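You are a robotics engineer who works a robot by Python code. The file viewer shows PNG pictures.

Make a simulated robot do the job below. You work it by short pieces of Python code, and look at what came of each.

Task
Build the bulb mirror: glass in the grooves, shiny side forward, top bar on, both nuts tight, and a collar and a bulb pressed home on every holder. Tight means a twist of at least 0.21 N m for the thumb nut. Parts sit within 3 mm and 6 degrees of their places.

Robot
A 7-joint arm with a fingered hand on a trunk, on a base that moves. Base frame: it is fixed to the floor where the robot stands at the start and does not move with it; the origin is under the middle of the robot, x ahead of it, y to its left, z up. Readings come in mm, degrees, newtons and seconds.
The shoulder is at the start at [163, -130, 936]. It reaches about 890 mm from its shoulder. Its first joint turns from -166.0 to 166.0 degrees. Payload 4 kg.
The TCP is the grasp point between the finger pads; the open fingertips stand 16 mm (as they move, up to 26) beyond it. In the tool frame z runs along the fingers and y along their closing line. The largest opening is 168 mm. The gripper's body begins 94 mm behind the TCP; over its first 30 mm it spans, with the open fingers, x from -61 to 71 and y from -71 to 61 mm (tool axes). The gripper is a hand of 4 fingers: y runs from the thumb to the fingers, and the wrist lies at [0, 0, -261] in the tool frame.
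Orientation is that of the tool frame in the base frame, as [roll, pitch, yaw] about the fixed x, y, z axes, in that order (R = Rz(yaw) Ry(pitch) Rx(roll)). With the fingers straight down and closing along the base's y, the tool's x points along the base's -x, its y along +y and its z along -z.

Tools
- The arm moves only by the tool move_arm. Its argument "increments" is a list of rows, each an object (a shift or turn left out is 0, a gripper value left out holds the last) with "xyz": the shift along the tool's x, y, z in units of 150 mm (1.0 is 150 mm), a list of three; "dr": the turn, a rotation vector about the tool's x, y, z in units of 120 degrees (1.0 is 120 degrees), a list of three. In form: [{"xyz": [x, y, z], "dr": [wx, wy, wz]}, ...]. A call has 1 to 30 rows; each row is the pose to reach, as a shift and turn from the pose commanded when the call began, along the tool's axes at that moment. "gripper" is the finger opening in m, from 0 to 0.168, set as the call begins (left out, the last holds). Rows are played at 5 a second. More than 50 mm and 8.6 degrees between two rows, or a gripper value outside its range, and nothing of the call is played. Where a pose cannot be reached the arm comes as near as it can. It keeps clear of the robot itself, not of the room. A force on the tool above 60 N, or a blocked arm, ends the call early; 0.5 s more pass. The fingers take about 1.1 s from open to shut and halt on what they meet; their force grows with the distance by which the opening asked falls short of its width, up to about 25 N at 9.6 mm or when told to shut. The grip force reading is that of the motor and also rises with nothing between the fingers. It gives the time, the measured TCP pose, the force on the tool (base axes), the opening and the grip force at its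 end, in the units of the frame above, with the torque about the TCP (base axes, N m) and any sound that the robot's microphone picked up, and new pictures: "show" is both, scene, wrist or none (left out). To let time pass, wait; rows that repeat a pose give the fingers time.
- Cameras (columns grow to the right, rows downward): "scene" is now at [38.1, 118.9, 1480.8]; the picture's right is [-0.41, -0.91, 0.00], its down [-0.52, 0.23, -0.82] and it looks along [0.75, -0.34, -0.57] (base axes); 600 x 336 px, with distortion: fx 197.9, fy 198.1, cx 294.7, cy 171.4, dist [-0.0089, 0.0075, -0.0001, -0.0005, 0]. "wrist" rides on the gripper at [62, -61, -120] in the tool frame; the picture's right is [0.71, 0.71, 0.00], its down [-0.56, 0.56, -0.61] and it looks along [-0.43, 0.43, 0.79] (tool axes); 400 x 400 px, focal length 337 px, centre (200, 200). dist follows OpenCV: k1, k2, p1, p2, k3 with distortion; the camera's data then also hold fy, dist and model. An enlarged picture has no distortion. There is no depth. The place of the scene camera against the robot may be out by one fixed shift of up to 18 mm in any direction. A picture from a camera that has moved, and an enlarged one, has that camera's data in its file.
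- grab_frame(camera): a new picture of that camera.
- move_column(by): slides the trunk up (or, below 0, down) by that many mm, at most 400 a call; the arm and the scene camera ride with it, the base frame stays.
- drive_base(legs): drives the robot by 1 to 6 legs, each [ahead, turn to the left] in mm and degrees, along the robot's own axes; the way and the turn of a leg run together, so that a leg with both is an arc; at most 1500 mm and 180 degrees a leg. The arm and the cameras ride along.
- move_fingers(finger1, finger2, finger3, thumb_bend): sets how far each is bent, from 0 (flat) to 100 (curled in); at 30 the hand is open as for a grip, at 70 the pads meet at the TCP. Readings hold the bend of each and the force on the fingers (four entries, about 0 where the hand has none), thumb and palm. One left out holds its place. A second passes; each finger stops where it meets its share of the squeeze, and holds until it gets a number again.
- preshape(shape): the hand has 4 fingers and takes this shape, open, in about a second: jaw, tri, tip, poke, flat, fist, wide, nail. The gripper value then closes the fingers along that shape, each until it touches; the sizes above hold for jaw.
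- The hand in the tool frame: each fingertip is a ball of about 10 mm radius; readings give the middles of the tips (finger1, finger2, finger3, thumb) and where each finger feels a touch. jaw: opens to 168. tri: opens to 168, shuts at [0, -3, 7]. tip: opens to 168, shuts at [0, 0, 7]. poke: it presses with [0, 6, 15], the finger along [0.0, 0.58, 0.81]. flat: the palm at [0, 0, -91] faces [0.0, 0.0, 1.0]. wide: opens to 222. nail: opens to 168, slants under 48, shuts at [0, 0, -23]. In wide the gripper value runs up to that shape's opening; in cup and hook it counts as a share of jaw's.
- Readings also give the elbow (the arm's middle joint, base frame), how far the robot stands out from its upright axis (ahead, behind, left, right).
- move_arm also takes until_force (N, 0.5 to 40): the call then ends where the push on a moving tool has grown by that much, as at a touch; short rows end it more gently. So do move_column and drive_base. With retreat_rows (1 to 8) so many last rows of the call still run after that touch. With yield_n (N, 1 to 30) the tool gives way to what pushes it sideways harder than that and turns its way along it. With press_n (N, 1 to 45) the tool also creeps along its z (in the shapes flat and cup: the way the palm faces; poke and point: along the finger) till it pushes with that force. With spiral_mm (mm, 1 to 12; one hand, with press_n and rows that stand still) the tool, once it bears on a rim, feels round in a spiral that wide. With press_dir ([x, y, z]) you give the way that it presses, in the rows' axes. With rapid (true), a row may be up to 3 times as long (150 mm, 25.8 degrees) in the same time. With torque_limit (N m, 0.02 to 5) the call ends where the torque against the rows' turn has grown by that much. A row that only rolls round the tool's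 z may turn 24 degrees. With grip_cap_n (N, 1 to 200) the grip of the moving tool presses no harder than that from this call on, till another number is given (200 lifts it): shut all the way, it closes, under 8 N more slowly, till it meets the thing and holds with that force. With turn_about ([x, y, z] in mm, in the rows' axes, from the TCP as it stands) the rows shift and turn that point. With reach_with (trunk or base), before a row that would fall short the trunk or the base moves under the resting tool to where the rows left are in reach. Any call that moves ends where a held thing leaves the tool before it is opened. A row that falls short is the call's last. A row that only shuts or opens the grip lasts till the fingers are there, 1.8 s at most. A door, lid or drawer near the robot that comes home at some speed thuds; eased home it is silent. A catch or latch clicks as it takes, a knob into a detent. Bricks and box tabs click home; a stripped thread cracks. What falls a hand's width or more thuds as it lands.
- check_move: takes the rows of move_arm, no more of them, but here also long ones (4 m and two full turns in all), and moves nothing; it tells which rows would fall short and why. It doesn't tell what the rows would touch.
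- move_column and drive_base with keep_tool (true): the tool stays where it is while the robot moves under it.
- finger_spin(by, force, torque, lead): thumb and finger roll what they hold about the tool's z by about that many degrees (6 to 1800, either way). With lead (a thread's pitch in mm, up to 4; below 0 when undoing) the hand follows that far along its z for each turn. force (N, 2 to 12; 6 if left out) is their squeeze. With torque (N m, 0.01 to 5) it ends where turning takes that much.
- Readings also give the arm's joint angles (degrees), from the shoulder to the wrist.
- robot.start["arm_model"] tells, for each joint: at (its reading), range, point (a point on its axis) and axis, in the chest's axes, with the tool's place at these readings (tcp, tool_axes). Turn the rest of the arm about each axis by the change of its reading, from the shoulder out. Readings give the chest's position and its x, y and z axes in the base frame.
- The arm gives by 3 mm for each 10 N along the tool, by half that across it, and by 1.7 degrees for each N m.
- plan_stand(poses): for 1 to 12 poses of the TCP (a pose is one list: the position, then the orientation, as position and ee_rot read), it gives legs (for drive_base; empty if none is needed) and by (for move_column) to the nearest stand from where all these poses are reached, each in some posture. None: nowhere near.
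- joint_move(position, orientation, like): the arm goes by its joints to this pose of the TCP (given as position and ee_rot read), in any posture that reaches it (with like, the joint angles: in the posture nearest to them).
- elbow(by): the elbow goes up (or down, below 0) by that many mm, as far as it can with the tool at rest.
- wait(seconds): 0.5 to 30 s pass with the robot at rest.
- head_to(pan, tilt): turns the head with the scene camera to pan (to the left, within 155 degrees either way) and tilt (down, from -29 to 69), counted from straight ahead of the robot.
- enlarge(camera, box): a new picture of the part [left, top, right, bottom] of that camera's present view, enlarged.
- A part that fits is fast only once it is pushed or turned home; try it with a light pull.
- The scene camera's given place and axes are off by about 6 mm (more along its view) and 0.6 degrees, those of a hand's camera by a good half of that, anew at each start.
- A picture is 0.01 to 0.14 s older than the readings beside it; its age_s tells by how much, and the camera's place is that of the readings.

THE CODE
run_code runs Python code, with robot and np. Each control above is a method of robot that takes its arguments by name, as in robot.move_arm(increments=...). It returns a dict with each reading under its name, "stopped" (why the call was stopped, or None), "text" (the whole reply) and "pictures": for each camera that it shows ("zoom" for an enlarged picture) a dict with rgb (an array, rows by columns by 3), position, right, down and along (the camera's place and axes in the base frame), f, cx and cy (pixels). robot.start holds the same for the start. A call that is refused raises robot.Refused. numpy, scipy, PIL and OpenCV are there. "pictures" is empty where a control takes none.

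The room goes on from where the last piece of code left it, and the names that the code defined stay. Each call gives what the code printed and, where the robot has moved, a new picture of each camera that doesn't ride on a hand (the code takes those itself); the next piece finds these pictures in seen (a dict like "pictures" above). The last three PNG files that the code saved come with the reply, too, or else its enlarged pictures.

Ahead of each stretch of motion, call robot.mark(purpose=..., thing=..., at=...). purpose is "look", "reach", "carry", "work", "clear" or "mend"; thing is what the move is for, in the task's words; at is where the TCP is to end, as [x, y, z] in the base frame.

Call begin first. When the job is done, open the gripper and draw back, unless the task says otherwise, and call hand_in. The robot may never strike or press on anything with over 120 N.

Request:
begin()

```text
The code runs in /workdir/runs/start0.
clock: 0.0
position: [347.6, -170.3, 1159.0]
ee_rot: [-179.9, 0.0, -179.9]
wrist_force: [0.1, -0.2, 0.3]
wrist_torque: [0.02, 0.01, -0.01]
width: 168.0
gripper_force: 0.1
shape: jaw
bend: [30.0, 30.0, 30.0, 30.0]
finger forces: [0.0, 0.0, 0.0, 0.0, 0.1, 0.1]
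fingertips: [[92.8, -0.1, 8.0], [0.3, 92.9, 6.7], [-93.6, -0.3, 6.3], [-0.2, -92.8, 7.9]]
joint angles: [51.6, -39.3, -21.2, 88.2, 0.0, 113.0, -102.3]
elbow: [100.9, -117.2, 1273.4]
trunk travel left (down, up): [-500.0, 90.0]
robot x, y, heading: [-1.0, 1.9, 0.0]
stands out: [452.0, 255.0, 267.0, 276.0]
chest position: [-0.7, -0.5, 1016.1]
chest axes: [[1.0, 0.0, 0.0], [0.0, 1.0, 0.0], [0.0, 0.0, 1.0]]
head pan, tilt: [-24.2, 35.0]
at 0 s; pictures: scene
```

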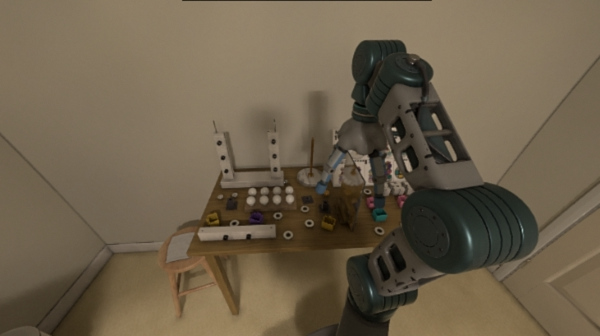

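```python
import numpy as np
from PIL import Image
print({k:v for k,v in robot.start.items() if k not in('pictures','text')})
for k,p in robot.start['pictures'].items(): print(k,{a:b for a,b in p.items() if a!='rgb'})
def save(p,n,s=1):
    im=Image.fromarray(np.asarray(p['rgb'] if isinstance(p,dict) else p).astype(np.uint8))
    if s!=1: im=im.resize((int(im.width*s),int(im.height*s)),Image.LANCZOS)
    im.save(n)
z=robot.enlarge(camera='scene',box=[170,100,430,270])
print(z['text'])
p=z['pictures']['zoom'];print({a:b for a,b in p.items() if a!='rgb'},p['rgb'].shape)
save(p,'a.png')
w=robot.grab_frame(camera='wrist')
save(w['pictures']['wrist'],'w.png',2)
print({a:b for a,b in w['pictures']['wrist'].items() if a!='rgb'})
```

```text
{'stopped': None, 'clock': 0.0, 'position': [347.6, -170.3, 1159.0], 'ee_rot': [-179.9, 0.0, -179.9], 'wrist_force': [0.1, -0.2, 0.3], 'wrist_torque': [0.02, 0.01, -0.01], 'width': 168.0, 'gripper_force': 0.1, 'shape': 'jaw', 'bend': [30.0, 30.0, 30.0, 30.0], 'finger forces': [0.0, 0.0, 0.0, 0.0, 0.1, 0.1], 'fingertips': [[92.8, -0.1, 8.0], [0.3, 92.9, 6.7], [-93.6, -0.3, 6.3], [-0.2, -92.8, 7.9]], 'joint angles': [51.6, -39.3, -21.2, 88.2, 0.0, 113.0, -102.3], 'elbow': [100.9, -117.2, 1273.4], 'trunk travel left (down, up)': [-500.0, 90.0], 'robot x, y, heading': [-1.0, 1.9, 0.0], 'stands out': [452.0, 255.0, 267.0, 276.0], 'chest position': [-0.7, -0.5, 1016.1], 'chest axes': [[1.0, 0.0, 0.0], [0.0, 1.0, 0.0], [0.0, 0.0, 1.0]], 'head pan, tilt': [-24.2, 35.0], 'arm_model': {'at': [51.64, -39.27, -21.19, 88.22, -0.02, 112.96, -102.34], 'range': [[-164.0, 164.0], [-135.0, 135.0], [-84.0, 118.0], [2.0, 147.0], [-84.0, 84.0], [-115.0, 115.0], [-172.0, 172.0]], 'point': [[60.0, 0.0, -159.7], [163.0, -130.1, -79.7], [163.0, -130.1, 0.1], [103.2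, -117.0, 257.6], [279.7, -155.7, 373.2], [347.1, -170.4, 402.5], [347.1, -170.5, 332.5]], 'axis': [[0.0, 0.0, -1.0], [0.0, 0.0, -1.0], [0.2141, 0.9768, 0.0], [0.2141, 0.9768, 0.0], [0.3812, -0.0836, -0.9207], [0.2138, 0.9769, -0.0002], [0.0001, -0.0002, -1.0]], 'slides': [False, False, False, False, False, False, False], 'tcp': [347.1, -170.5, 141.7], 'tool_axes': [[-1.0, 0.0, -0.0001], [0.0, 1.0, -0.0002], [0.0001, -0.0002, -1.0]]}}
scene {'position': array([  38.1,  118.9, 1480.8]), 'right': array([-0.4092, -0.9124,  0.    ]), 'down': array([-0.5238,  0.2349, -0.8188]), 'along': array([ 0.7471, -0.335 , -0.574 ]), 'f': 197.9, 'cx': 294.7, 'cy': 171.4, 'fy': 198.1, 'dist': array([-0.0089,  0.0075, -0.0001, -0.0005,  0.    ]), 'model': 'radial', 'age_s': 0.045}
wrist {'position': array([ 285.2, -232.4, 1276.4]), 'right': array([-7.067e-01,  7.075e-01, -1.000e-04]), 'down': array([0.558 , 0.5575, 0.6146]), 'along': array([ 0.4349,  0.4343, -0.7888]), 'f': 337.1, 'cx': 200.0, 'cy': 200.0, 'age_s': 0.019}
1.95 times; it has an f, cx and cy of its own
{'position': array([  38.1,  118.9, 1480.8]), 'right': array([-0.4092, -0.9124,  0.    ]), 'down': array([-0.5238,  0.2349, -0.8188]), 'along': array([ 0.7471, -0.335 , -0.574 ]), 'f': 385.5, 'cx': 289.2, 'cy': 139.2, 'age_s': 0.045} (332, 600, 3)
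{'position': array([ 285.2, -232.4, 1276.4]), 'right': array([-7.067e-01,  7.075e-01, -1.000e-04]), 'down': array([0.558 , 0.5575, 0.6146]), 'along': array([ 0.4349,  0.4343, -0.7888]), 'f': 337.1, 'cx': 200.0, 'cy': 200.0, 'age_s': 0.019}
at 0 s; pictures: a.png, w.png
```

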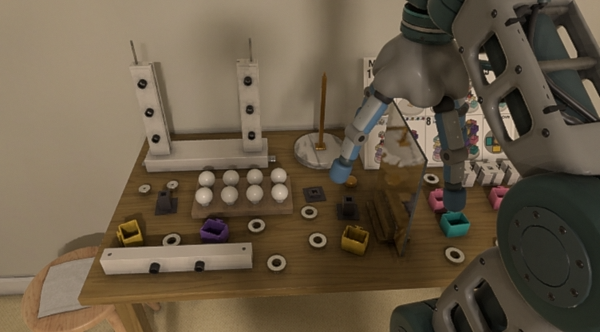

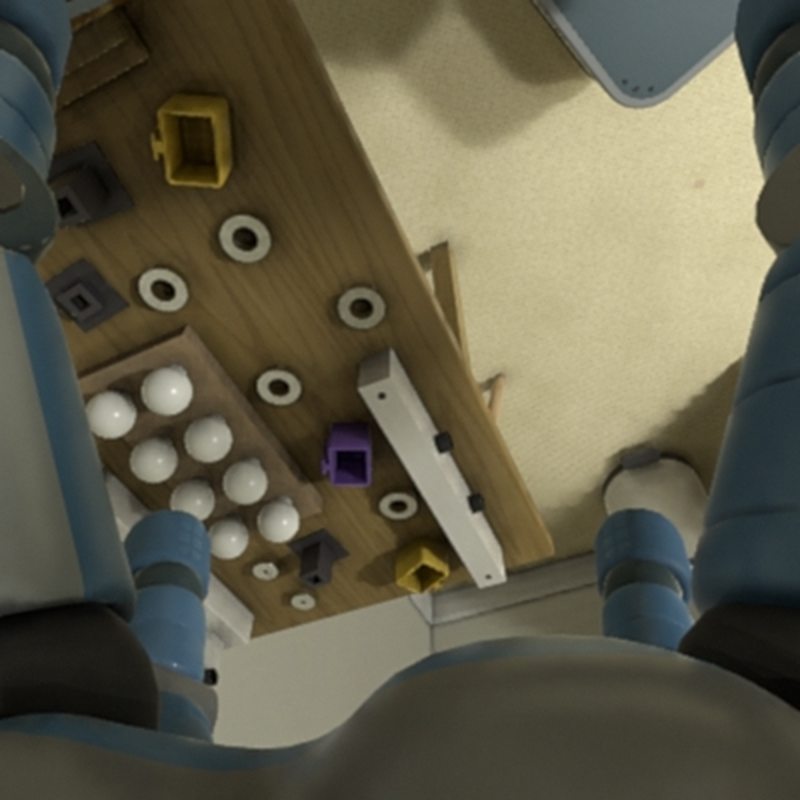

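```python
Z={}
def zoom(cam,box,n,s=2):
    z=robot.enlarge(camera=cam,box=box)['pictures']['zoom']; Z[n]=z; save(z,n+'.png',s); return z
zoom('scene',[200,112,310,196],'a')
zoom('scene',[190,180,310,250],'b')
zoom('scene',[290,130,420,255],'c')
```

```text
at 0 s; pictures: a.png, b.png, c.png
```

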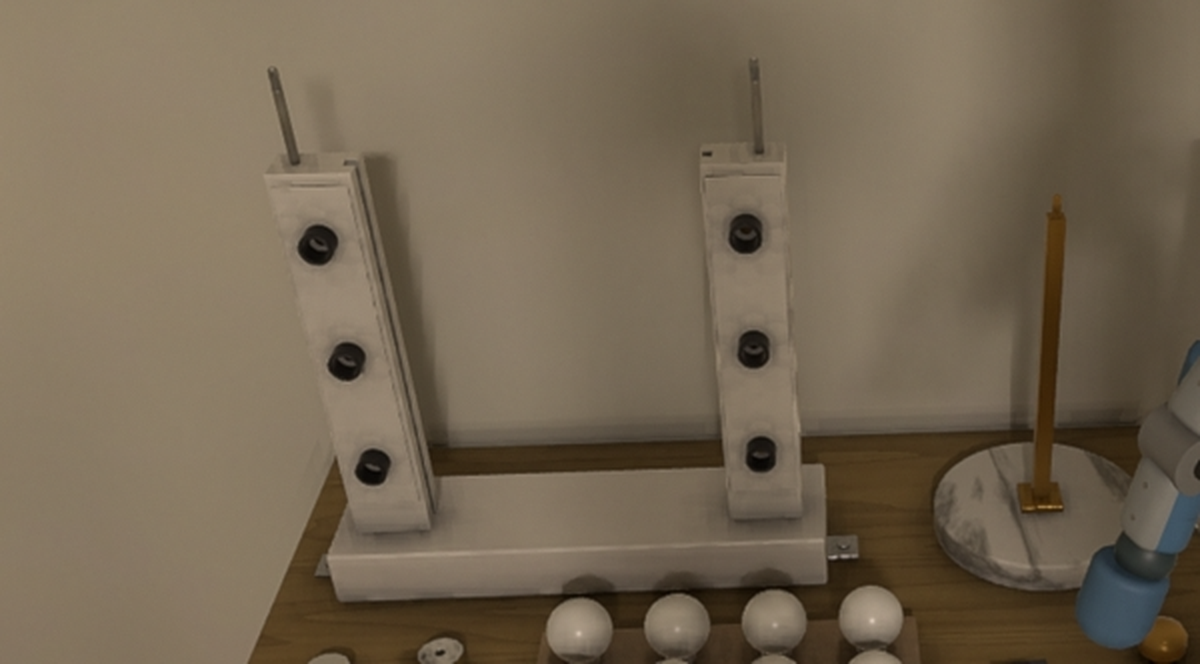

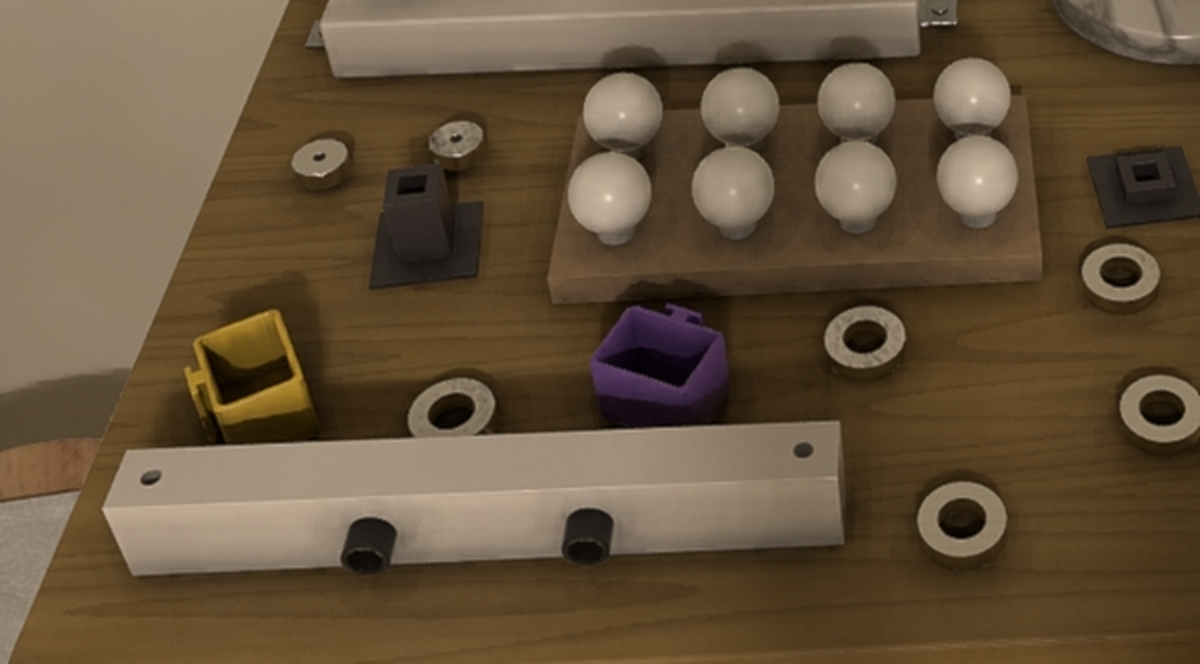

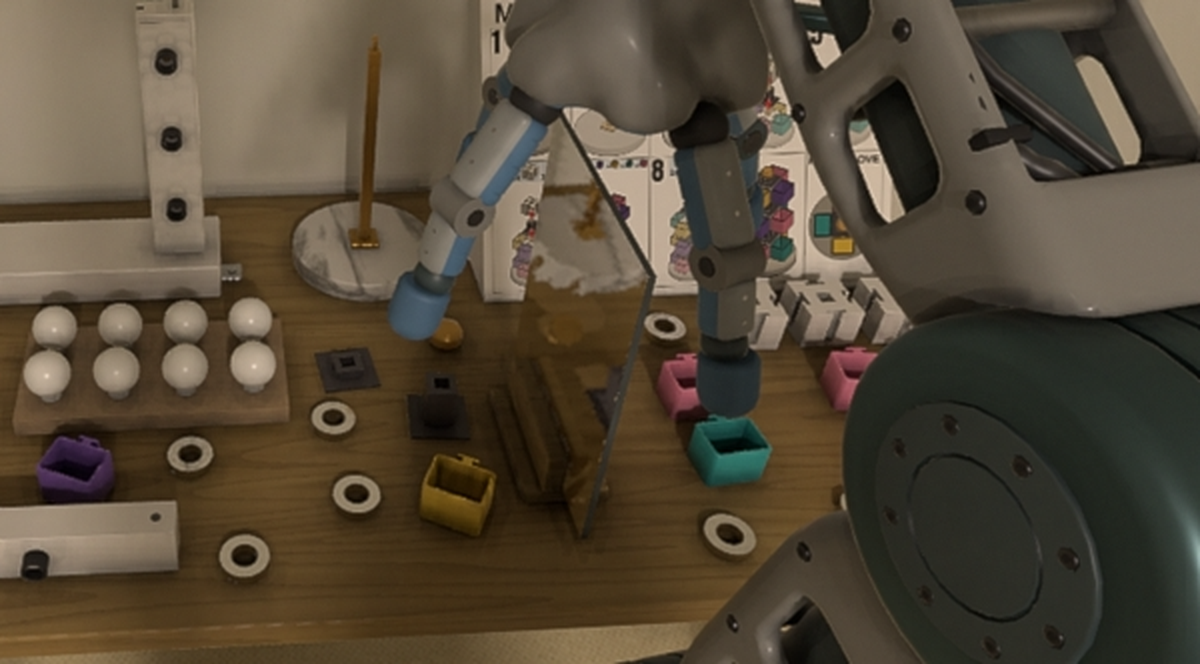

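```python
zoom('wrist',[0,0,200,200],'d')
zoom('wrist',[20,140,180,300],'e')
zoom('wrist',[110,160,280,330],'f')
for n in 'def': print(Z[n]['rgb'].shape,Z[n]['f'])
```

```text
(400, 400, 3) 674.2
(400, 400, 3) 842.7
(400, 400, 3) 793.2
at 0 s; pictures: d.png, e.png, f.png
```

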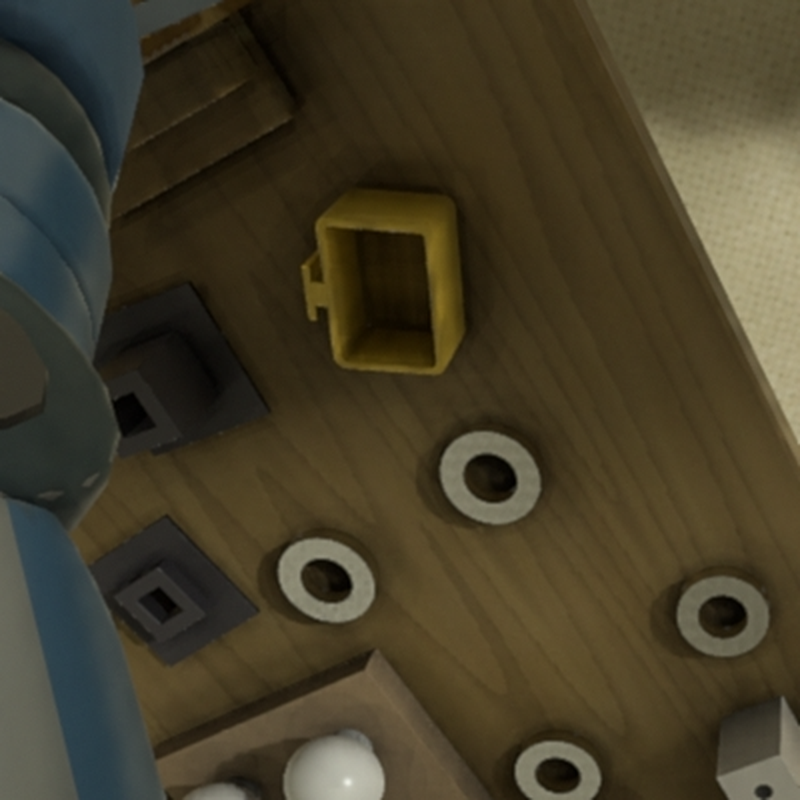

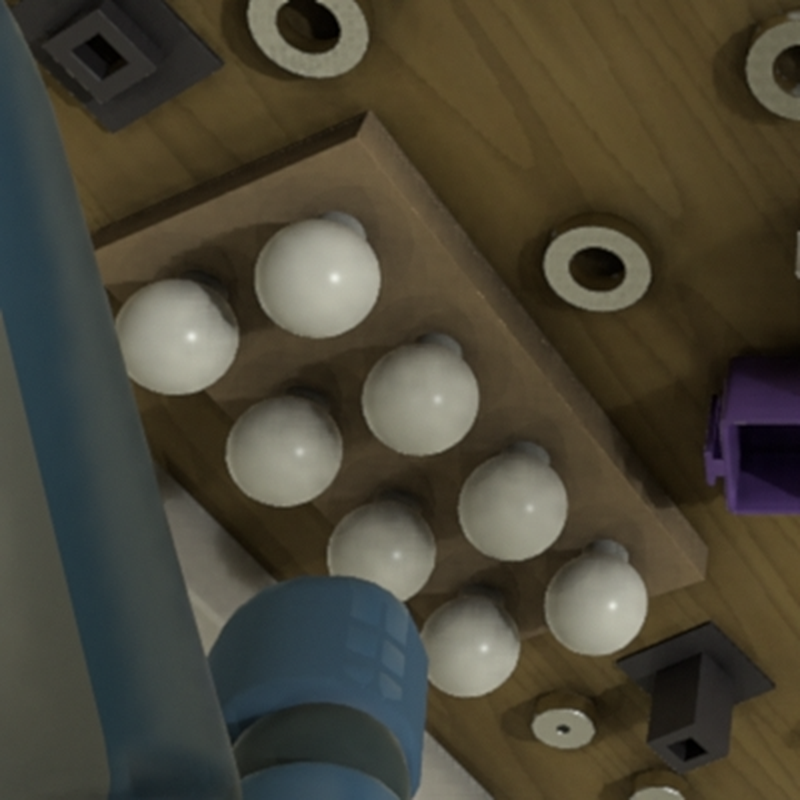

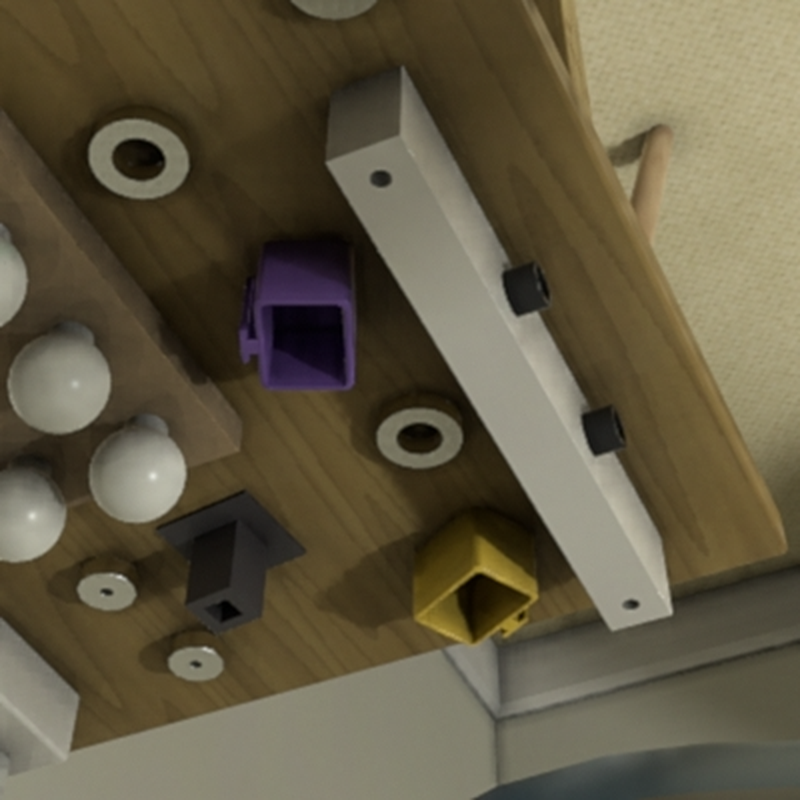

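```python
def ray(p,u,v,s=2):
    if isinstance(p,str): p=Z[p]
    u=(u+0.5)/s-0.5; v=(v+0.5)/s-0.5
    d=np.array(p['along'])+np.array(p['right'])*(u-p['cx'])/p['f']+np.array(p['down'])*(v-p['cy'])/p.get('fy',p['f'])
    return np.array(p['position'],float),d/np.linalg.norm(d)
def tri(*rs):
    A=np.zeros((3,3));b=np.zeros(3)
    for o,d in rs:
        M=np.eye(3)-np.outer(d,d);A+=M;b+=M@o
    x=np.linalg.solve(A,b)
    e=[np.linalg.norm((np.eye(3)-np.outer(d,d))@(x-o)) for o,d in rs]
    return x.round(1),np.round(e,1)
def onz(r,z):
    o,d=r; return (o+d*(z-o[2])/d[2]).round(1)
def onplane(r,p0,n):
    o,d=r; n=np.array(n,float); return (o+d*((np.array(p0)-o)@n)/(d@n)).round(1)
def proj(p,x,s=2):
    if isinstance(p,str): p=Z[p]
    q=np.array(x,float)-p['position']; z=q@p['along']
    return np.array([(p['cx']+p['f']*(q@p['right'])/z+0.5)*s-0.5,(p['cy']+p.get('fy',p['f'])*(q@p['down'])/z+0.5)*s-0.5])
pairs={'colA':(('b',1162,408),('d',490,478)),'colB':(('b',1120,272),('d',326,580)),'colC':(('b',962,519),('d',723,616)),'colD':(('b',865,337),('f',139,158)),'colE':(('b',451,410),('f',419,437)),
'nut1':(('b',319,157),('f',195,663)),'nut2':(('b',456,139),('f',107,591)),'barholeR':(('b',803,450),('f',380,178)),'barholeL':(('b',150,477),('f',630,603)),
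'bulbF1':(('b',977,176),('e',318,277)),'bulbF2':(('b',856,181),('e',420,398)),'bulbF3':(('b',733,188),('e',513,506)),'bulbF4':(('b',609,194),('e',596,604)),
'bulbB1':(('b',972,96),('e',177,336)),'bulbB2':(('b',856,101),('e',284,450)),'bulbB3':(('b',740,106),('e',381,551)),'bulbB4':(('b',623,111),('e',470,646)),
'bar_tfr':(('b',838,477),('f',402,143)),'bar_tbr':(('b',839,421),('f',327,163)),'bar_bfr':(('b',843,543),('f',403,68)),'bar_tfl':(('b',103,509),('f',672,614)),'bar_tbl':(('b',128,451),('f',611,630)),
'tray_tfr':(('b',1040,253),('e',361,137)),'tray_bfr':(('b',1040,278),('e',372,111)),'plate':(('b',371,288),('f',305,551))}
for k,(a,b) in pairs.items(): print(k,*tri(ray(*a),ray(*b)))
```

```text
colA [ 512.8 -164.2  828.4] [5.2 5.2]
colB [ 590.5 -182.9  829.9] [6.8 6.8]
colC [499.9 -63.6 820.1] [5.8 5.8]
colD [607.7 -60.4 821.3] [7.8 7.8]
colE [648.5 122.  812.3] [9.6 9.6]
nut1 [838.5 155.3 815.9] [11.5 11.5]
nut2 [820.9  88.2 818.7] [11.1 11.1]
barholeR [535.2  -7.8 850.6] [7.1 7.1]
barholeL [636.3 241.8 841.1] [9.9 9.9]
bulbF1 [ 648.1 -134.2  858.5] [8.5 8.5]
bulbF2 [671.1 -80.7 855.2] [9.1 9.1]
bulbF3 [693.9 -25.9 851.6] [9.4 9.4]
bulbF4 [716.5  29.3 849. ] [9.7 9.7]
bulbB1 [ 700.5 -153.5  860. ] [9.2 9.2]
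bulbB2 [ 725.  -100.1  855.5] [9.8 9.8]
bulbB3 [747.9 -46.1 852.2] [10.5 10.5]
bulbB4 [769.2   8.9 851.3] [10.7 10.7]
bar_tfr [515.6 -15.6 854.1] [5.5 5.5]
bar_tbr [542.  -26.  852.5] [7. 7.]
bar_bfr [515.8 -15.8 810.3] [6.1 6.1]
bar_tfl [627.3 260.2 841.5] [9.5 9.5]
bar_tbl [654.  249.5 841.8] [9.6 9.6]
tray_tfr [ 608.9 -150.   837.3] [8. 8.]
tray_bfr [ 609.5 -150.2  820.7] [7.6 7.6]
plate [746.8 144.5 804.6] [10.2 10.2]
at 0 s; pictures: none, as the robot has not moved
```

```python
from scipy.spatial.transform import Rotation as Rot
from PIL import ImageDraw
def Rm(e): return Rot.from_euler('xyz',e,degrees=True).as_matrix()
S=robot.start
R0=Rm(S['ee_rot']);P0=np.array(S['position'])
tips=[P0+R0@np.array(t) for t in S['fingertips']]
print(np.round(tips,1))
def mark_img(n,pts,out=None,s=2,r=4):
    im=Image.fromarray(Z[n]['rgb'].astype(np.uint8)); im=im.resize((im.width*s,im.height*s),Image.LANCZOS); d=ImageDraw.Draw(im)
    for x in pts:
        u,v=proj(n,x,s); d.line([u-r,v,u+r,v],fill=(255,0,0)); d.line([u,v-r,u,v+r],fill=(255,0,0))
    im.save((out or n)+'.png')
zoom('scene',[305,140,405,215],'g');mark_img('g',tips+[P0])
zoom('scene',[320,175,400,240],'h')
zoom('wrist',[0,0,400,400],'i');mark_img('i',tips+[P0])
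```

```text
[[ 254.8 -170.6 1151. ]
 [ 347.1  -77.4 1152.1]
 [ 441.2 -170.4 1152.7]
 [ 348.  -263.1 1151.3]]
at 0 s; pictures: g.png, h.png, i.png
```

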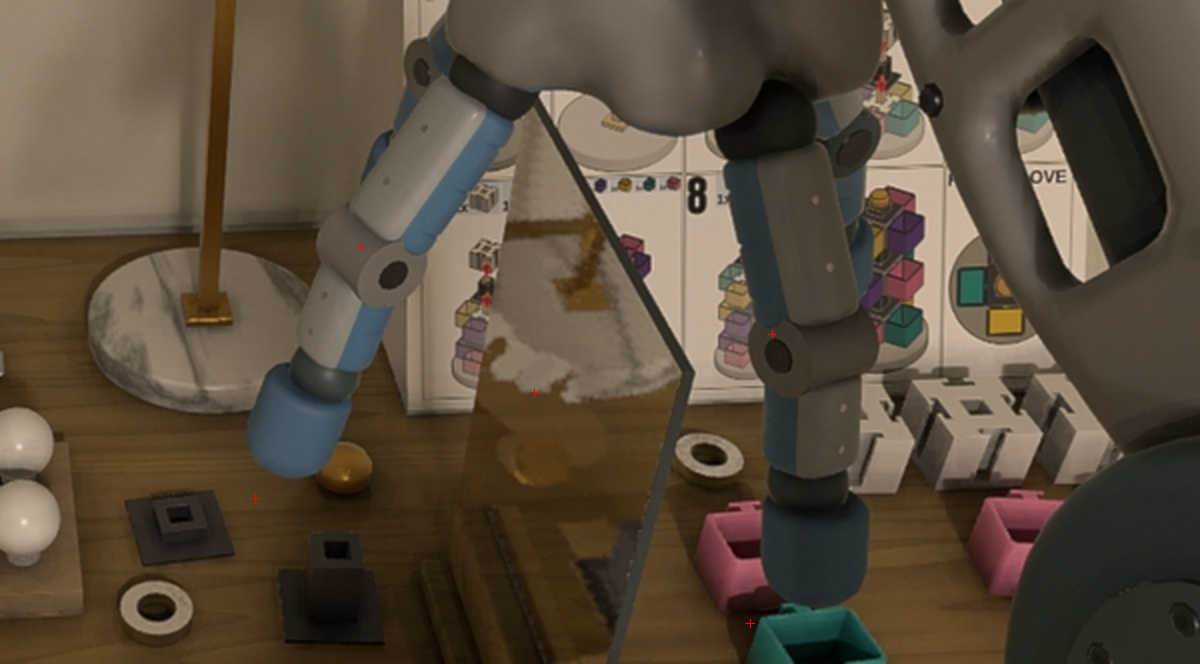

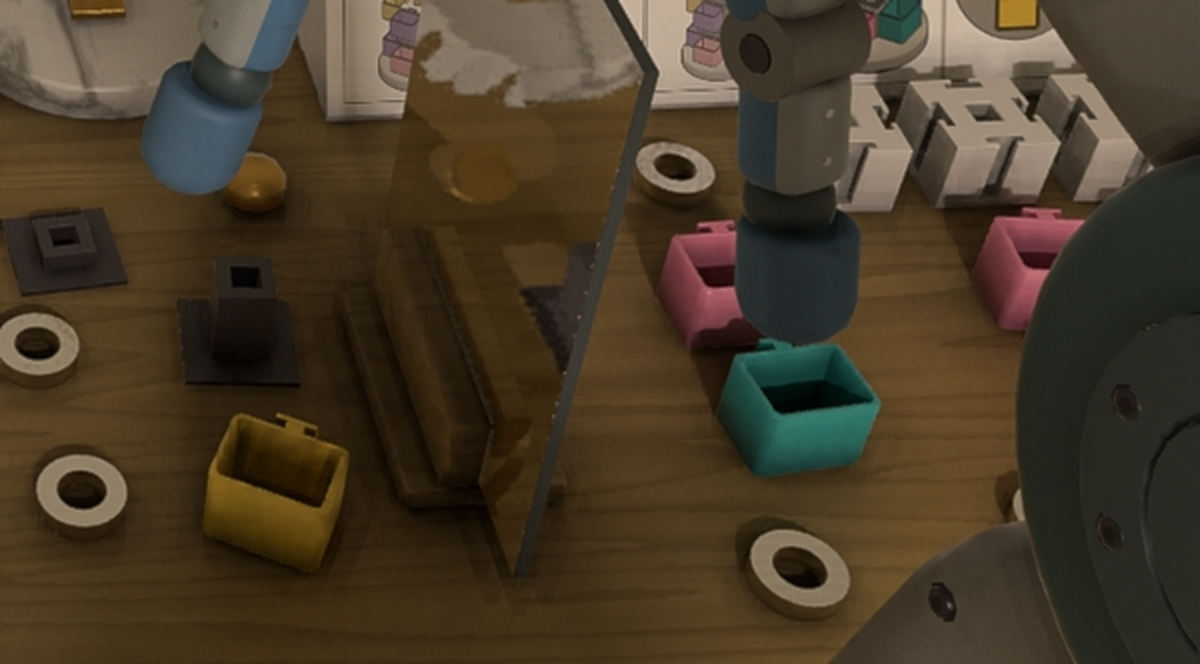

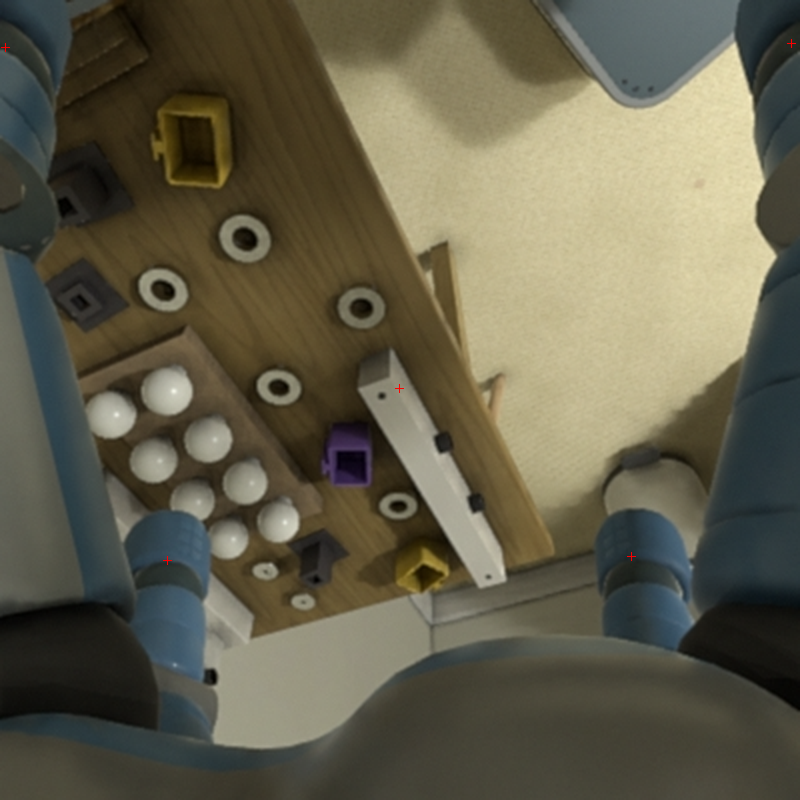

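```python
from scipy.optimize import least_squares
CAL={'scene':np.zeros(6),'wrist':np.zeros(6)}
KIND={n:('scene' if n in 'abcgh' else 'wrist') for n in Z}
def corr(n,cal=None):
    p=Z[n]; k=KIND[n]; c=(cal or CAL)[k]
    B=np.stack([p['right'],p['down'],p['along']],1).astype(float)
    U,_,Vt=np.linalg.svd(B);B=U@Vt
    B2=B@Rot.from_rotvec(np.radians(c[3:6])).as_matrix()
    q=dict(p); q['position']=np.array(p['position'])+B@c[:3]
    q['right'],q['down'],q['along']=B2.T
    return q
def cray(n,u,v,s=2): return ray(corr(n),u,v,s)
def cproj(n,x,s=2,cal=None): return proj(corr(n,cal),x,s)
names=list(pairs)
X0=np.array([tri(ray(*pairs[k][0]),ray(*pairs[k][1]))[0] for k in names])
groups=[['colA','colB','colC','colD','colE'],['nut1','nut2'],['barholeR','barholeL','bar_tfr','bar_tbr','bar_tfl','bar_tbl'],[k for k in names if k.startswith('bulb')]]
def res(x):
    cal={'scene':x[:6],'wrist':x[6:12]};X=x[12:].reshape(-1,3);r=[]
    C={n:corr(n,cal) for n in Z}
    for i,k in enumerate(names):
        for n,u,v in pairs[k]: r+=list((proj(C[n],X[i])-[u,v])/1.5)
    for g in groups:
        zz=np.array([X[names.index(k),2] for k in g]); r+=list((zz-zz.mean())/0.3)
    r+=list((proj(C['g'],tips[1])-[300,435])/8)+list((proj(C['g'],tips[0])-[816,555])/8)
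    r+=list(x[:3]/12)+list(x[3:6]/0.4)+list(x[6:9]/2.5)+list(x[9:12]/0.3)
    return np.array(r)
sol=least_squares(res,np.r_[np.zeros(12),X0.ravel()])
print(sol.x[:12].round(2),np.sqrt((sol.fun**2).mean()))
CAL={'scene':sol.x[:6],'wrist':sol.x[6:12]}
PT={k:x for k,x in zip(names,sol.x[12:].reshape(-1,3))}
for k in names: print(k,PT[k].round(1))
print(sol.fun[-16:].round(1))
cov=np.linalg.inv(sol.jac.T@sol.jac);print(np.sqrt(np.diag(cov))[:15].round(2))
```

```text
[-1.284e+01  1.622e+01  9.380e+00 -3.600e-01  1.300e-01 -1.600e-01
 -3.800e-01  1.150e+00  4.300e-01 -2.400e-01 -0.000e+00 -1.000e-02] 0.45236746240236697
colA [ 529.1 -158.6  791. ]
colB [ 612.1 -178.8  791. ]
colC [510.6 -53.1 791. ]
colD [623.2 -50.1 791. ]
colE [657.8 135.4 791. ]
nut1 [849.1 167.6 797. ]
nut2 [834.4 100.3 797. ]
barholeR [544.6   4.  826.6]
barholeL [640.4 254.3 826.6]
bulbF1 [ 668.2 -127.2  826.3]
bulbF2 [689.  -71.5 826.3]
bulbF3 [709.1 -15.2 826.3]
bulbF4 [729.8  41.  826.3]
bulbB1 [ 724.5 -147.7  826.3]
bulbB2 [745.2 -91.9 826.3]
bulbB3 [765.2 -36.3 826.3]
bulbB4 [785.8  20.3 826.4]
bar_tfr [526.6  -3.2 826.8]
bar_tbr [552.9 -14.5 826.7]
bar_bfr [525.7  -3.9 783.2]
bar_tfl [631.5 272.9 826.7]
bar_tbl [658.8 262.2 826.7]
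tray_tfr [ 629.2 -143.9  801.4]
tray_bfr [ 629.9 -144.1  784.1]
plate [756.9 157.4 784.6]
[ 0.3 -0.3 -0.7  0.2 -1.1  1.4  0.8 -0.9  0.3 -0.4 -0.2  0.5  0.2 -0.8
 -0.  -0. ]
[3.28 2.76 6.14 0.25 0.29 0.21 2.41 1.83 2.02 0.2  0.24 0.23 5.02 2.65
 6.89]
at 0 s; pictures: none, as the robot has not moved
```

```python
ZT=783.5
A=onz(cray('a',338,601),ZT);B=onz(cray('a',827,583),ZT);print(A,B,np.linalg.norm(A-B),np.degrees(np.arctan2(*(A-B)[1::-1])))
vv=(A-B)/np.linalg.norm(A-B);uu=np.array([vv[1],-vv[0],0])
def T(x): return np.array([x@uu,x@vv,x[2]]).round(1)
for q in [(329,557),(826,541)]: print('basetop',T(onplane(cray('a',*q),A,uu)))
zb=onplane(cray('a',826,541),A,uu)[2]
for q in [(823,464),(357,533),(432,530),(731,519),(802,516),(439,480)]: print(q,T(onz(cray('a',*q),zb)))
pf=onz(cray('a',731,519),zb)
for q in [(264,175),(350,172),(701,165),(786,162)]: print('posttop',T(onplane(cray('a',*q),pf,uu)))
for q in [(272,68),(754,59),(294,162),(759,152)]: print('stud',T(onplane(cray('a',*q),pf+15*uu,uu)))
for q in [(317,248),(346,364),(373,470),(745,238),(753,353),(761,458)]: print('holder',T(onplane(cray('a',*q),pf-15*uu,uu)))
print('glass')
g0=onz(cray('h',520,574),ZT+6);print(T(g0))
for q in [(650,74),(657,74)]:
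    print(T(onplane(cray('h',*q),g0,uu)))
gt=onplane(cray('h',653,74),g0,uu)
print(T(onz(cray('g',540,103),gt[2])),T(onz(cray('g',688,373),gt[2])))
for q in [(403,505),(340,292),(566,492)]: print('rack',T(onz(cray('h',*q),ZT+3)))
for k in names: print(k,T(PT[k]))
print('other collars',T(onz(cray('h',676,170),791)),T(onz(cray('h',798,568),791)),T(onz(cray('h',1040,500),791)))
print('table front',T(onz(cray('b',1100,640),ZT)),T(onz(cray('c',600,620),ZT)),'left',T(onz(cray('b',100,450),ZT)),'back',T(onz(cray('a',600,441),ZT)))
zoom('scene',[255,115,290,145],'j');zoom('scene',[203,117,238,147],'k');zoom('scene',[370,190,440,250],'l')
for n in 'jkl':KIND[n]='scene'
```

```text
[930.1 152.5 783.5] [ 815.1 -153.4  783.5] 326.8024020719554 69.39675892658268
basetop [816.9 468.1 821. ]
basetop [817.  142.9 819.7]
(823, 464) [906.2 143.6 819.7]
(357, 533) [843.7 456.4 819.7]
(432, 530) [844.1 406.9 819.7]
(731, 519) [844.9 206.8 819.7]
(802, 516) [845.5 158.8 819.7]
(439, 480) [902.  412.8 819.7]
posttop [ 844.8  457.6 1078.6]
posttop [ 844.9  408.9 1079.3]
posttop [ 844.9  207.7 1078.7]
posttop [ 844.9  158.2 1079.4]
stud [ 859.8  443.8 1136.4]
stud [ 859.9  174.  1136.3]
stud [ 859.9  444.2 1079.6]
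stud [ 859.9  174.2 1079.4]
holder [ 829.8  432.5 1038.9]
holder [829.9 432.  959.8]
holder [829.9 431.1 880.3]
holder [ 829.9  184.2 1038.4]
holder [829.9 183.9 959.3]
holder [829.8 183.1 879.8]
glass
[ 499.  -134.1  789.5]
[ 499.  -132.6 1047.6]
[ 499.  -134.9 1047.5]
[ 706.8 -135.1 1047.5] [ 499.6 -133.  1047.5]
rack [538.8 -96.7 786.5]
rack [664.6 -98.8 786.5]
rack [ 541.5 -167.3  786.5]
colA [551.1  37.8 791. ]
colB [635.8  48.  791. ]
colC [496.6 130.  791. ]
colD [601.  172.4 791. ]
colE [568.1 358.2 791. ]
nut1 [735.8 455.7 797. ]
nut2 [745.7 387.5 797. ]
barholeR [508.3 195.4 826.6]
barholeL [510.  463.4 826.6]
bulbF1 [670.3 116.  826.3]
bulbF2 [670.1 175.5 826.3]
bulbF3 [669.1 235.3 826.3]
bulbF4 [668.7 295.2 826.3]
bulbB1 [730.1 116.7 826.3]
bulbB2 [729.9 176.2 826.3]
bulbB3 [729.  235.3 826.3]
bulbB4 [728.4 295.5 826.4]
bar_tfr [494.  182.3 826.8]
bar_tbr [522.6 181.  826.7]
bar_bfr [493.4 181.3 783.2]
bar_tfl [495.1 477.7 826.7]
bar_tbl [524.4 477.2 826.7]
tray_tfr [639.6  86.7 801.4]
tray_bfr [640.3  86.8 784.1]
plate [653.1 413.7 784.6]
other collars [ 735.4 -285.6  791. ] [ 494.2 -246.8  791. ] [ 522.  -362.5  791. ]
table front [440.5  76.4 783.5] [ 431.2 -126.   783.5] left [561.7 512.9 783.5] back [998.1 314.6 783.5]
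at 0 s; pictures: j.png, k.png, l.png
```

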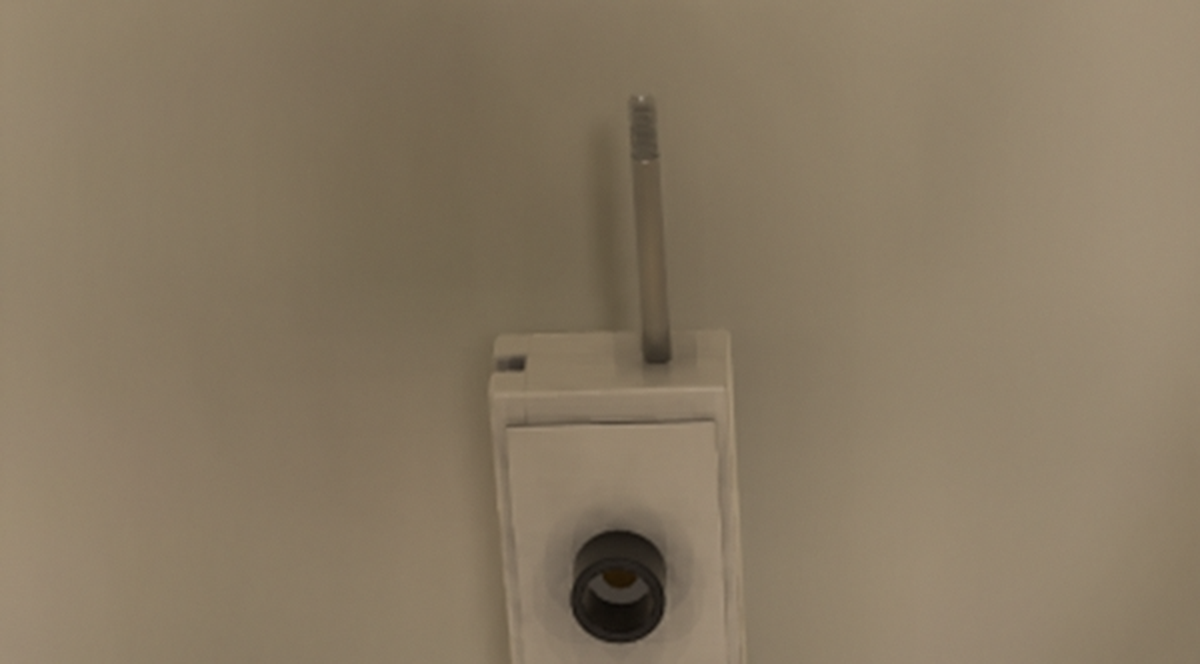

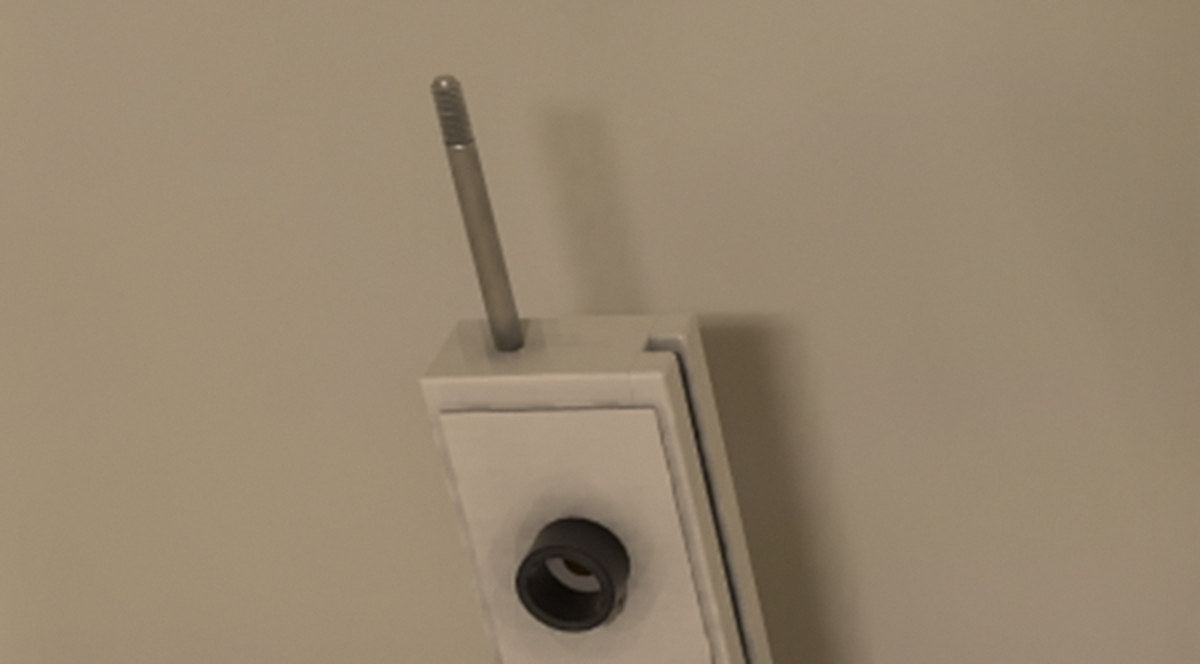

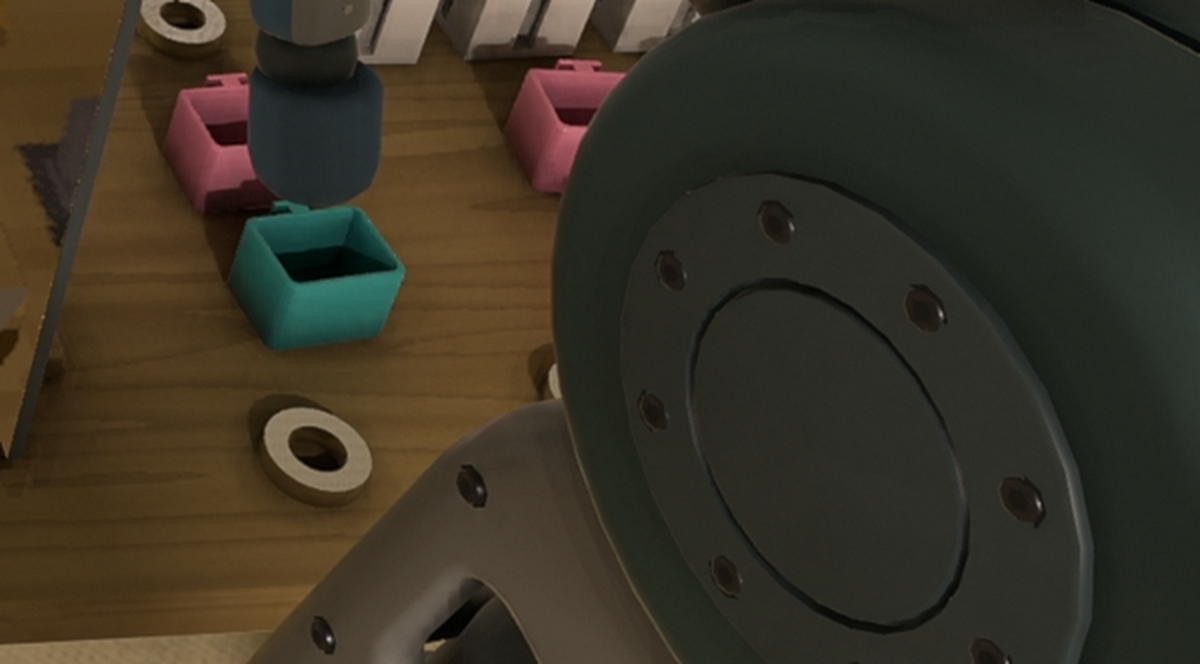

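```python
import time
AM=S['arm_model']
JP=np.array(AM['point']);JA=np.array(AM['axis'],float);JA/=np.linalg.norm(JA,axis=1)[:,None];Q0=np.array(AM['at']);RNG=np.array(AM['range'])
TC=np.array(AM['tcp']);TA=np.array(AM['tool_axes']).T
def rot(ax,deg):
    a=np.radians(deg);K=np.array([[0,-ax[2],ax[1]],[ax[2],0,-ax[0]],[-ax[1],ax[0],0]]);return np.eye(3)+np.sin(a)*K+(1-np.cos(a))*K@K
def fk(q,allp=False):
    R=np.eye(3);t=np.zeros(3);pts=[]
    for i in range(7):
        pts.append(R@JP[i]+t)
        Ri=rot(JA[i],q[i]-Q0[i]); t=R@(JP[i]-Ri@JP[i])+t; R=R@Ri
    return (R@TC+t,R@TA,np.array(pts)) if allp else (R@TC+t,R@TA)
print(fk(np.zeros(7),True))
RT=np.stack([uu,vv,[0,0,1.]],1)   # table -> floor frame
YAW=np.degrees(np.arctan2(uu[1],uu[0]));print(YAW)
def ik(p,R,base,chest=1106,seeds=None,n=12,marg=2):
    # p,R in table frame; base=(u,v,heading rel. table)
    Rb=rot([0,0,1],base[2]);pl=Rb.T@(np.array(p,float)-[base[0],base[1],chest]);Rl=Rb.T@R
    def f(q):
        a,b=fk(q);return np.r_[a-pl,200*Rot.from_matrix(b.T@Rl).as_rotvec()]
    out=[];rs=np.random.RandomState(0)
    for s in (seeds if seeds is not None else [Q0]+[rs.uniform(RNG[:,0]*.7+RNG[:,1]*.3,RNG[:,0]*.3+RNG[:,1]*.7) for _ in range(n)]):
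        s=np.clip(s,RNG[:,0]+marg+.01,RNG[:,1]-marg-.01)
        r=least_squares(f,s,bounds=(RNG[:,0]+marg,RNG[:,1]-marg),max_nfev=60)
        out.append((np.linalg.norm(r.fun),r.x))
        if out[-1][0]<0.5: break
    return min(out,key=lambda a:a[0])
def frame(z,y):
    z=np.array(z,float);z/=np.linalg.norm(z);y=np.array(y,float);y-=z*(y@z);y/=np.linalg.norm(y);return np.stack([np.cross(y,z),y,z],1)
for base in [(250,150,0),(280,150,0),(280,200,0),(250,250,0)]:
    for tilt in [0,15,25,35,45]:
        a=np.radians(tilt);R=frame([0,np.sin(a),-np.cos(a)],[-1,0,0])
        e,q=ik([860,307,1335],R,base,n=4);print(base,tilt,round(e,1),q.round(0))
```

```text
(array([ 2.25919022e+02, -5.26601575e-03,  8.09544989e+02]), array([[ 2.18630473e-05, -1.00000002e+00,  3.40460268e-05],
       [ 1.00000000e+00,  2.18845626e-05,  4.44978106e-05],
       [-4.44985541e-05,  3.40450528e-05,  1.00000002e+00]]), array([[ 6.00000000e+01,  0.00000000e+00, -1.59700000e+02],
       [ 2.25936763e+02,  2.49456017e-02, -7.97000000e+01],
       [ 2.25936763e+02,  2.49456017e-02,  1.00000000e-01],
       [ 2.61934278e+02,  2.23215049e-02,  2.62317617e+02],
       [ 2.26015542e+02,  4.34516054e-03,  4.73796089e+02],
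       [ 2.25959845e+02,  4.95569625e-02,  5.48744971e+02],
       [ 2.25950685e+02, -3.28370318e-02,  6.18744993e+02]]))
-20.603241073417333
(250, 150, 0) 0 67.5 [ -16.   -0.   18.   33.   -0.  113. -164.]
(250, 150, 0) 15 61.1 [   3.  -26.   21.   28.   19.  113. -170.]
(250, 150, 0) 25 59.9 [  7. -31.  22.  27.  42. 113. 170.]
(250, 150, 0) 35 64.3 [ 16. -43.  25.  23.  57. 113. 162.]
(250, 150, 0) 45 73.4 [ 25. -54.  29.  17.  70. 113. 155.]
(280, 150, 0) 0 60.6 [ -17.   -0.   13.   40.   -0.  113. -163.]
(280, 150, 0) 15 52.7 [   5.  -31.   17.   34.   21.  113. -170.]
(280, 150, 0) 25 51.3 [ 10. -36.  17.  33.  44. 113. 170.]
(280, 150, 0) 35 55.5 [ 20. -49.  21.  27.  58. 113. 163.]
(280, 150, 0) 45 64.9 [ 29. -60.  26.  21.  71. 113. 155.]
(280, 200, 0) 0 58.2 [ -12.   -0.   11.   43.   -0.  113. -168.]
(280, 200, 0) 15 54.1 [  3. -20.  12.  41.  31. 113. 170.]
(280, 200, 0) 25 54.8 [ 19. -41.  16.  35.  43. 113. 168.]
(280, 200, 0) 35 61.5 [ 27. -52.  19.  30.  58. 113. 158.]
(280, 200, 0) 45 73.1 [ 35. -62.  23.  24.  71. 113. 151.]
(250, 250, 0) 0 63.0 [  -3.   -4.   15.   38.   -2.  113. -170.]
(250, 250, 0) 15 62.4 [ 10. -22.  16.  35.  27. 113. 170.]
(250, 250, 0) 25 67.1 [ 21. -36.  19.  32.  42. 113. 162.]
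(250, 250, 0) 35 76.3 [ 29. -47.  22.  28.  56. 113. 154.]
(250, 250, 0) 45 89.5 [ 36. -57.  25.  23.  69. 113. 148.]
at 0 s; pictures: none, as the robot has not moved
```

```python
for base in [(280,0,0),(280,-100,0),(300,0,30),(300,-100,30),(300,100,30)]:
    for tilt in [25,35,45,55,70,90]:
        a=np.radians(tilt);R=frame([0,np.sin(a),-np.cos(a)],[1,0,0])
        e,q=ik([860,307,1335],R,base,n=3);print(base,tilt,round(e,1),q.round(0))
```

```text
(280, 0, 0) 25 52.0 [-13. -23.  27.  18.  39. 113.   5.]
(280, 0, 0) 35 48.8 [ -5. -33.  30.  14.  55. 113.  -5.]
(280, 0, 0) 45 50.6 [  4. -44.  34.   7.  69. 113. -14.]
(280, 0, 0) 55 40.8 [ 19. -30.  25.  44. -82.  34. 110.]
(280, 0, 0) 70 16.5 [ 27. -38.  32.  41. -82.  21. 107.]
(280, 0, 0) 90 0.0 [ 38. -49.  36.  53. -79.   0.  91.]
(280, -100, 0) 25 66.8 [-27. -14.  36.   5.  36. 112.  14.]
(280, -100, 0) 35 59.6 [-25. -16.  37.   4.  54. 113.  -1.]
(280, -100, 0) 45 57.2 [-21. -21.  37.   4.  72. 113. -16.]
(280, -100, 0) 55 37.4 [ -5. -11.  30.  34. -82.  36. 115.]
(280, -100, 0) 70 8.8 [  2. -17.  36.  32. -82.  23. 113.]
(280, -100, 0) 90 0.0 [ 34. -57.  46.  35. -67.   3.  98.]
(300, 0, 30) 25 46.2 [ 23. -29.  23.  24.  40. 113.   4.]
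(300, 0, 30) 35 44.3 [ 32. -40.  26.  19.  56. 113.  -7.]
(300, 0, 30) 45 47.8 [ 41. -51.  31.  12.  71. 113. -16.]
(300, 0, 30) 55 40.9 [ 57. -37.  22.  47. -82.  34. 108.]
(300, 0, 30) 70 18.1 [ 66. -45.  30.  44. -82.  21. 105.]
(300, 0, 30) 90 0.0 [ 74. -53.  36.  54. -82.   0.  90.]
(300, -100, 30) 25 56.0 [  7. -17.  32.  10.  37. 113.  12.]
(300, -100, 30) 35 49.3 [ 13. -25.  35.   7.  52. 113.   1.]
(300, -100, 30) 45 47.4 [ 19. -32.  36.   4.  69. 113. -11.]
(300, -100, 30) 55 34.0 [ 34. -20.  26.  39. -82.  36. 114.]
(300, -100, 30) 70 6.2 [ 42. -26.  33.  36. -82.  23. 111.]
(300, -100, 30) 90 0.0 [ 67. -57.  38.  50. -70.   1.  92.]
(300, 100, 30) 25 46.9 [ 40. -39.  17.  32.  42. 113.  -5.]
(300, 100, 30) 35 50.1 [ 49. -51.  21.  27.  58. 113. -15.]
(300, 100, 30) 45 58.6 [ 58. -62.  25.  21.  72. 113. -24.]
(300, 100, 30) 55 57.0 [ 77. -49.  20.  53. -82.  32. 101.]
(300, 100, 30) 70 40.3 [ 87. -57.  28.  51. -82.  18.  98.]
(300, 100, 30) 90 24.1 [105. -77.  55.  19. -82.   0. 106.]
at 0 s; pictures: none, as the robot has not moved
```

```python
zoom('scene',[150,216,370,336],'m');zoom('scene',[280,226,480,336],'n');zoom('wrist',[190,0,400,210],'o')
KIND.update(m='scene',n='scene',o='wrist')
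```

```text
at 0 s; pictures: m.png, n.png, o.png
```

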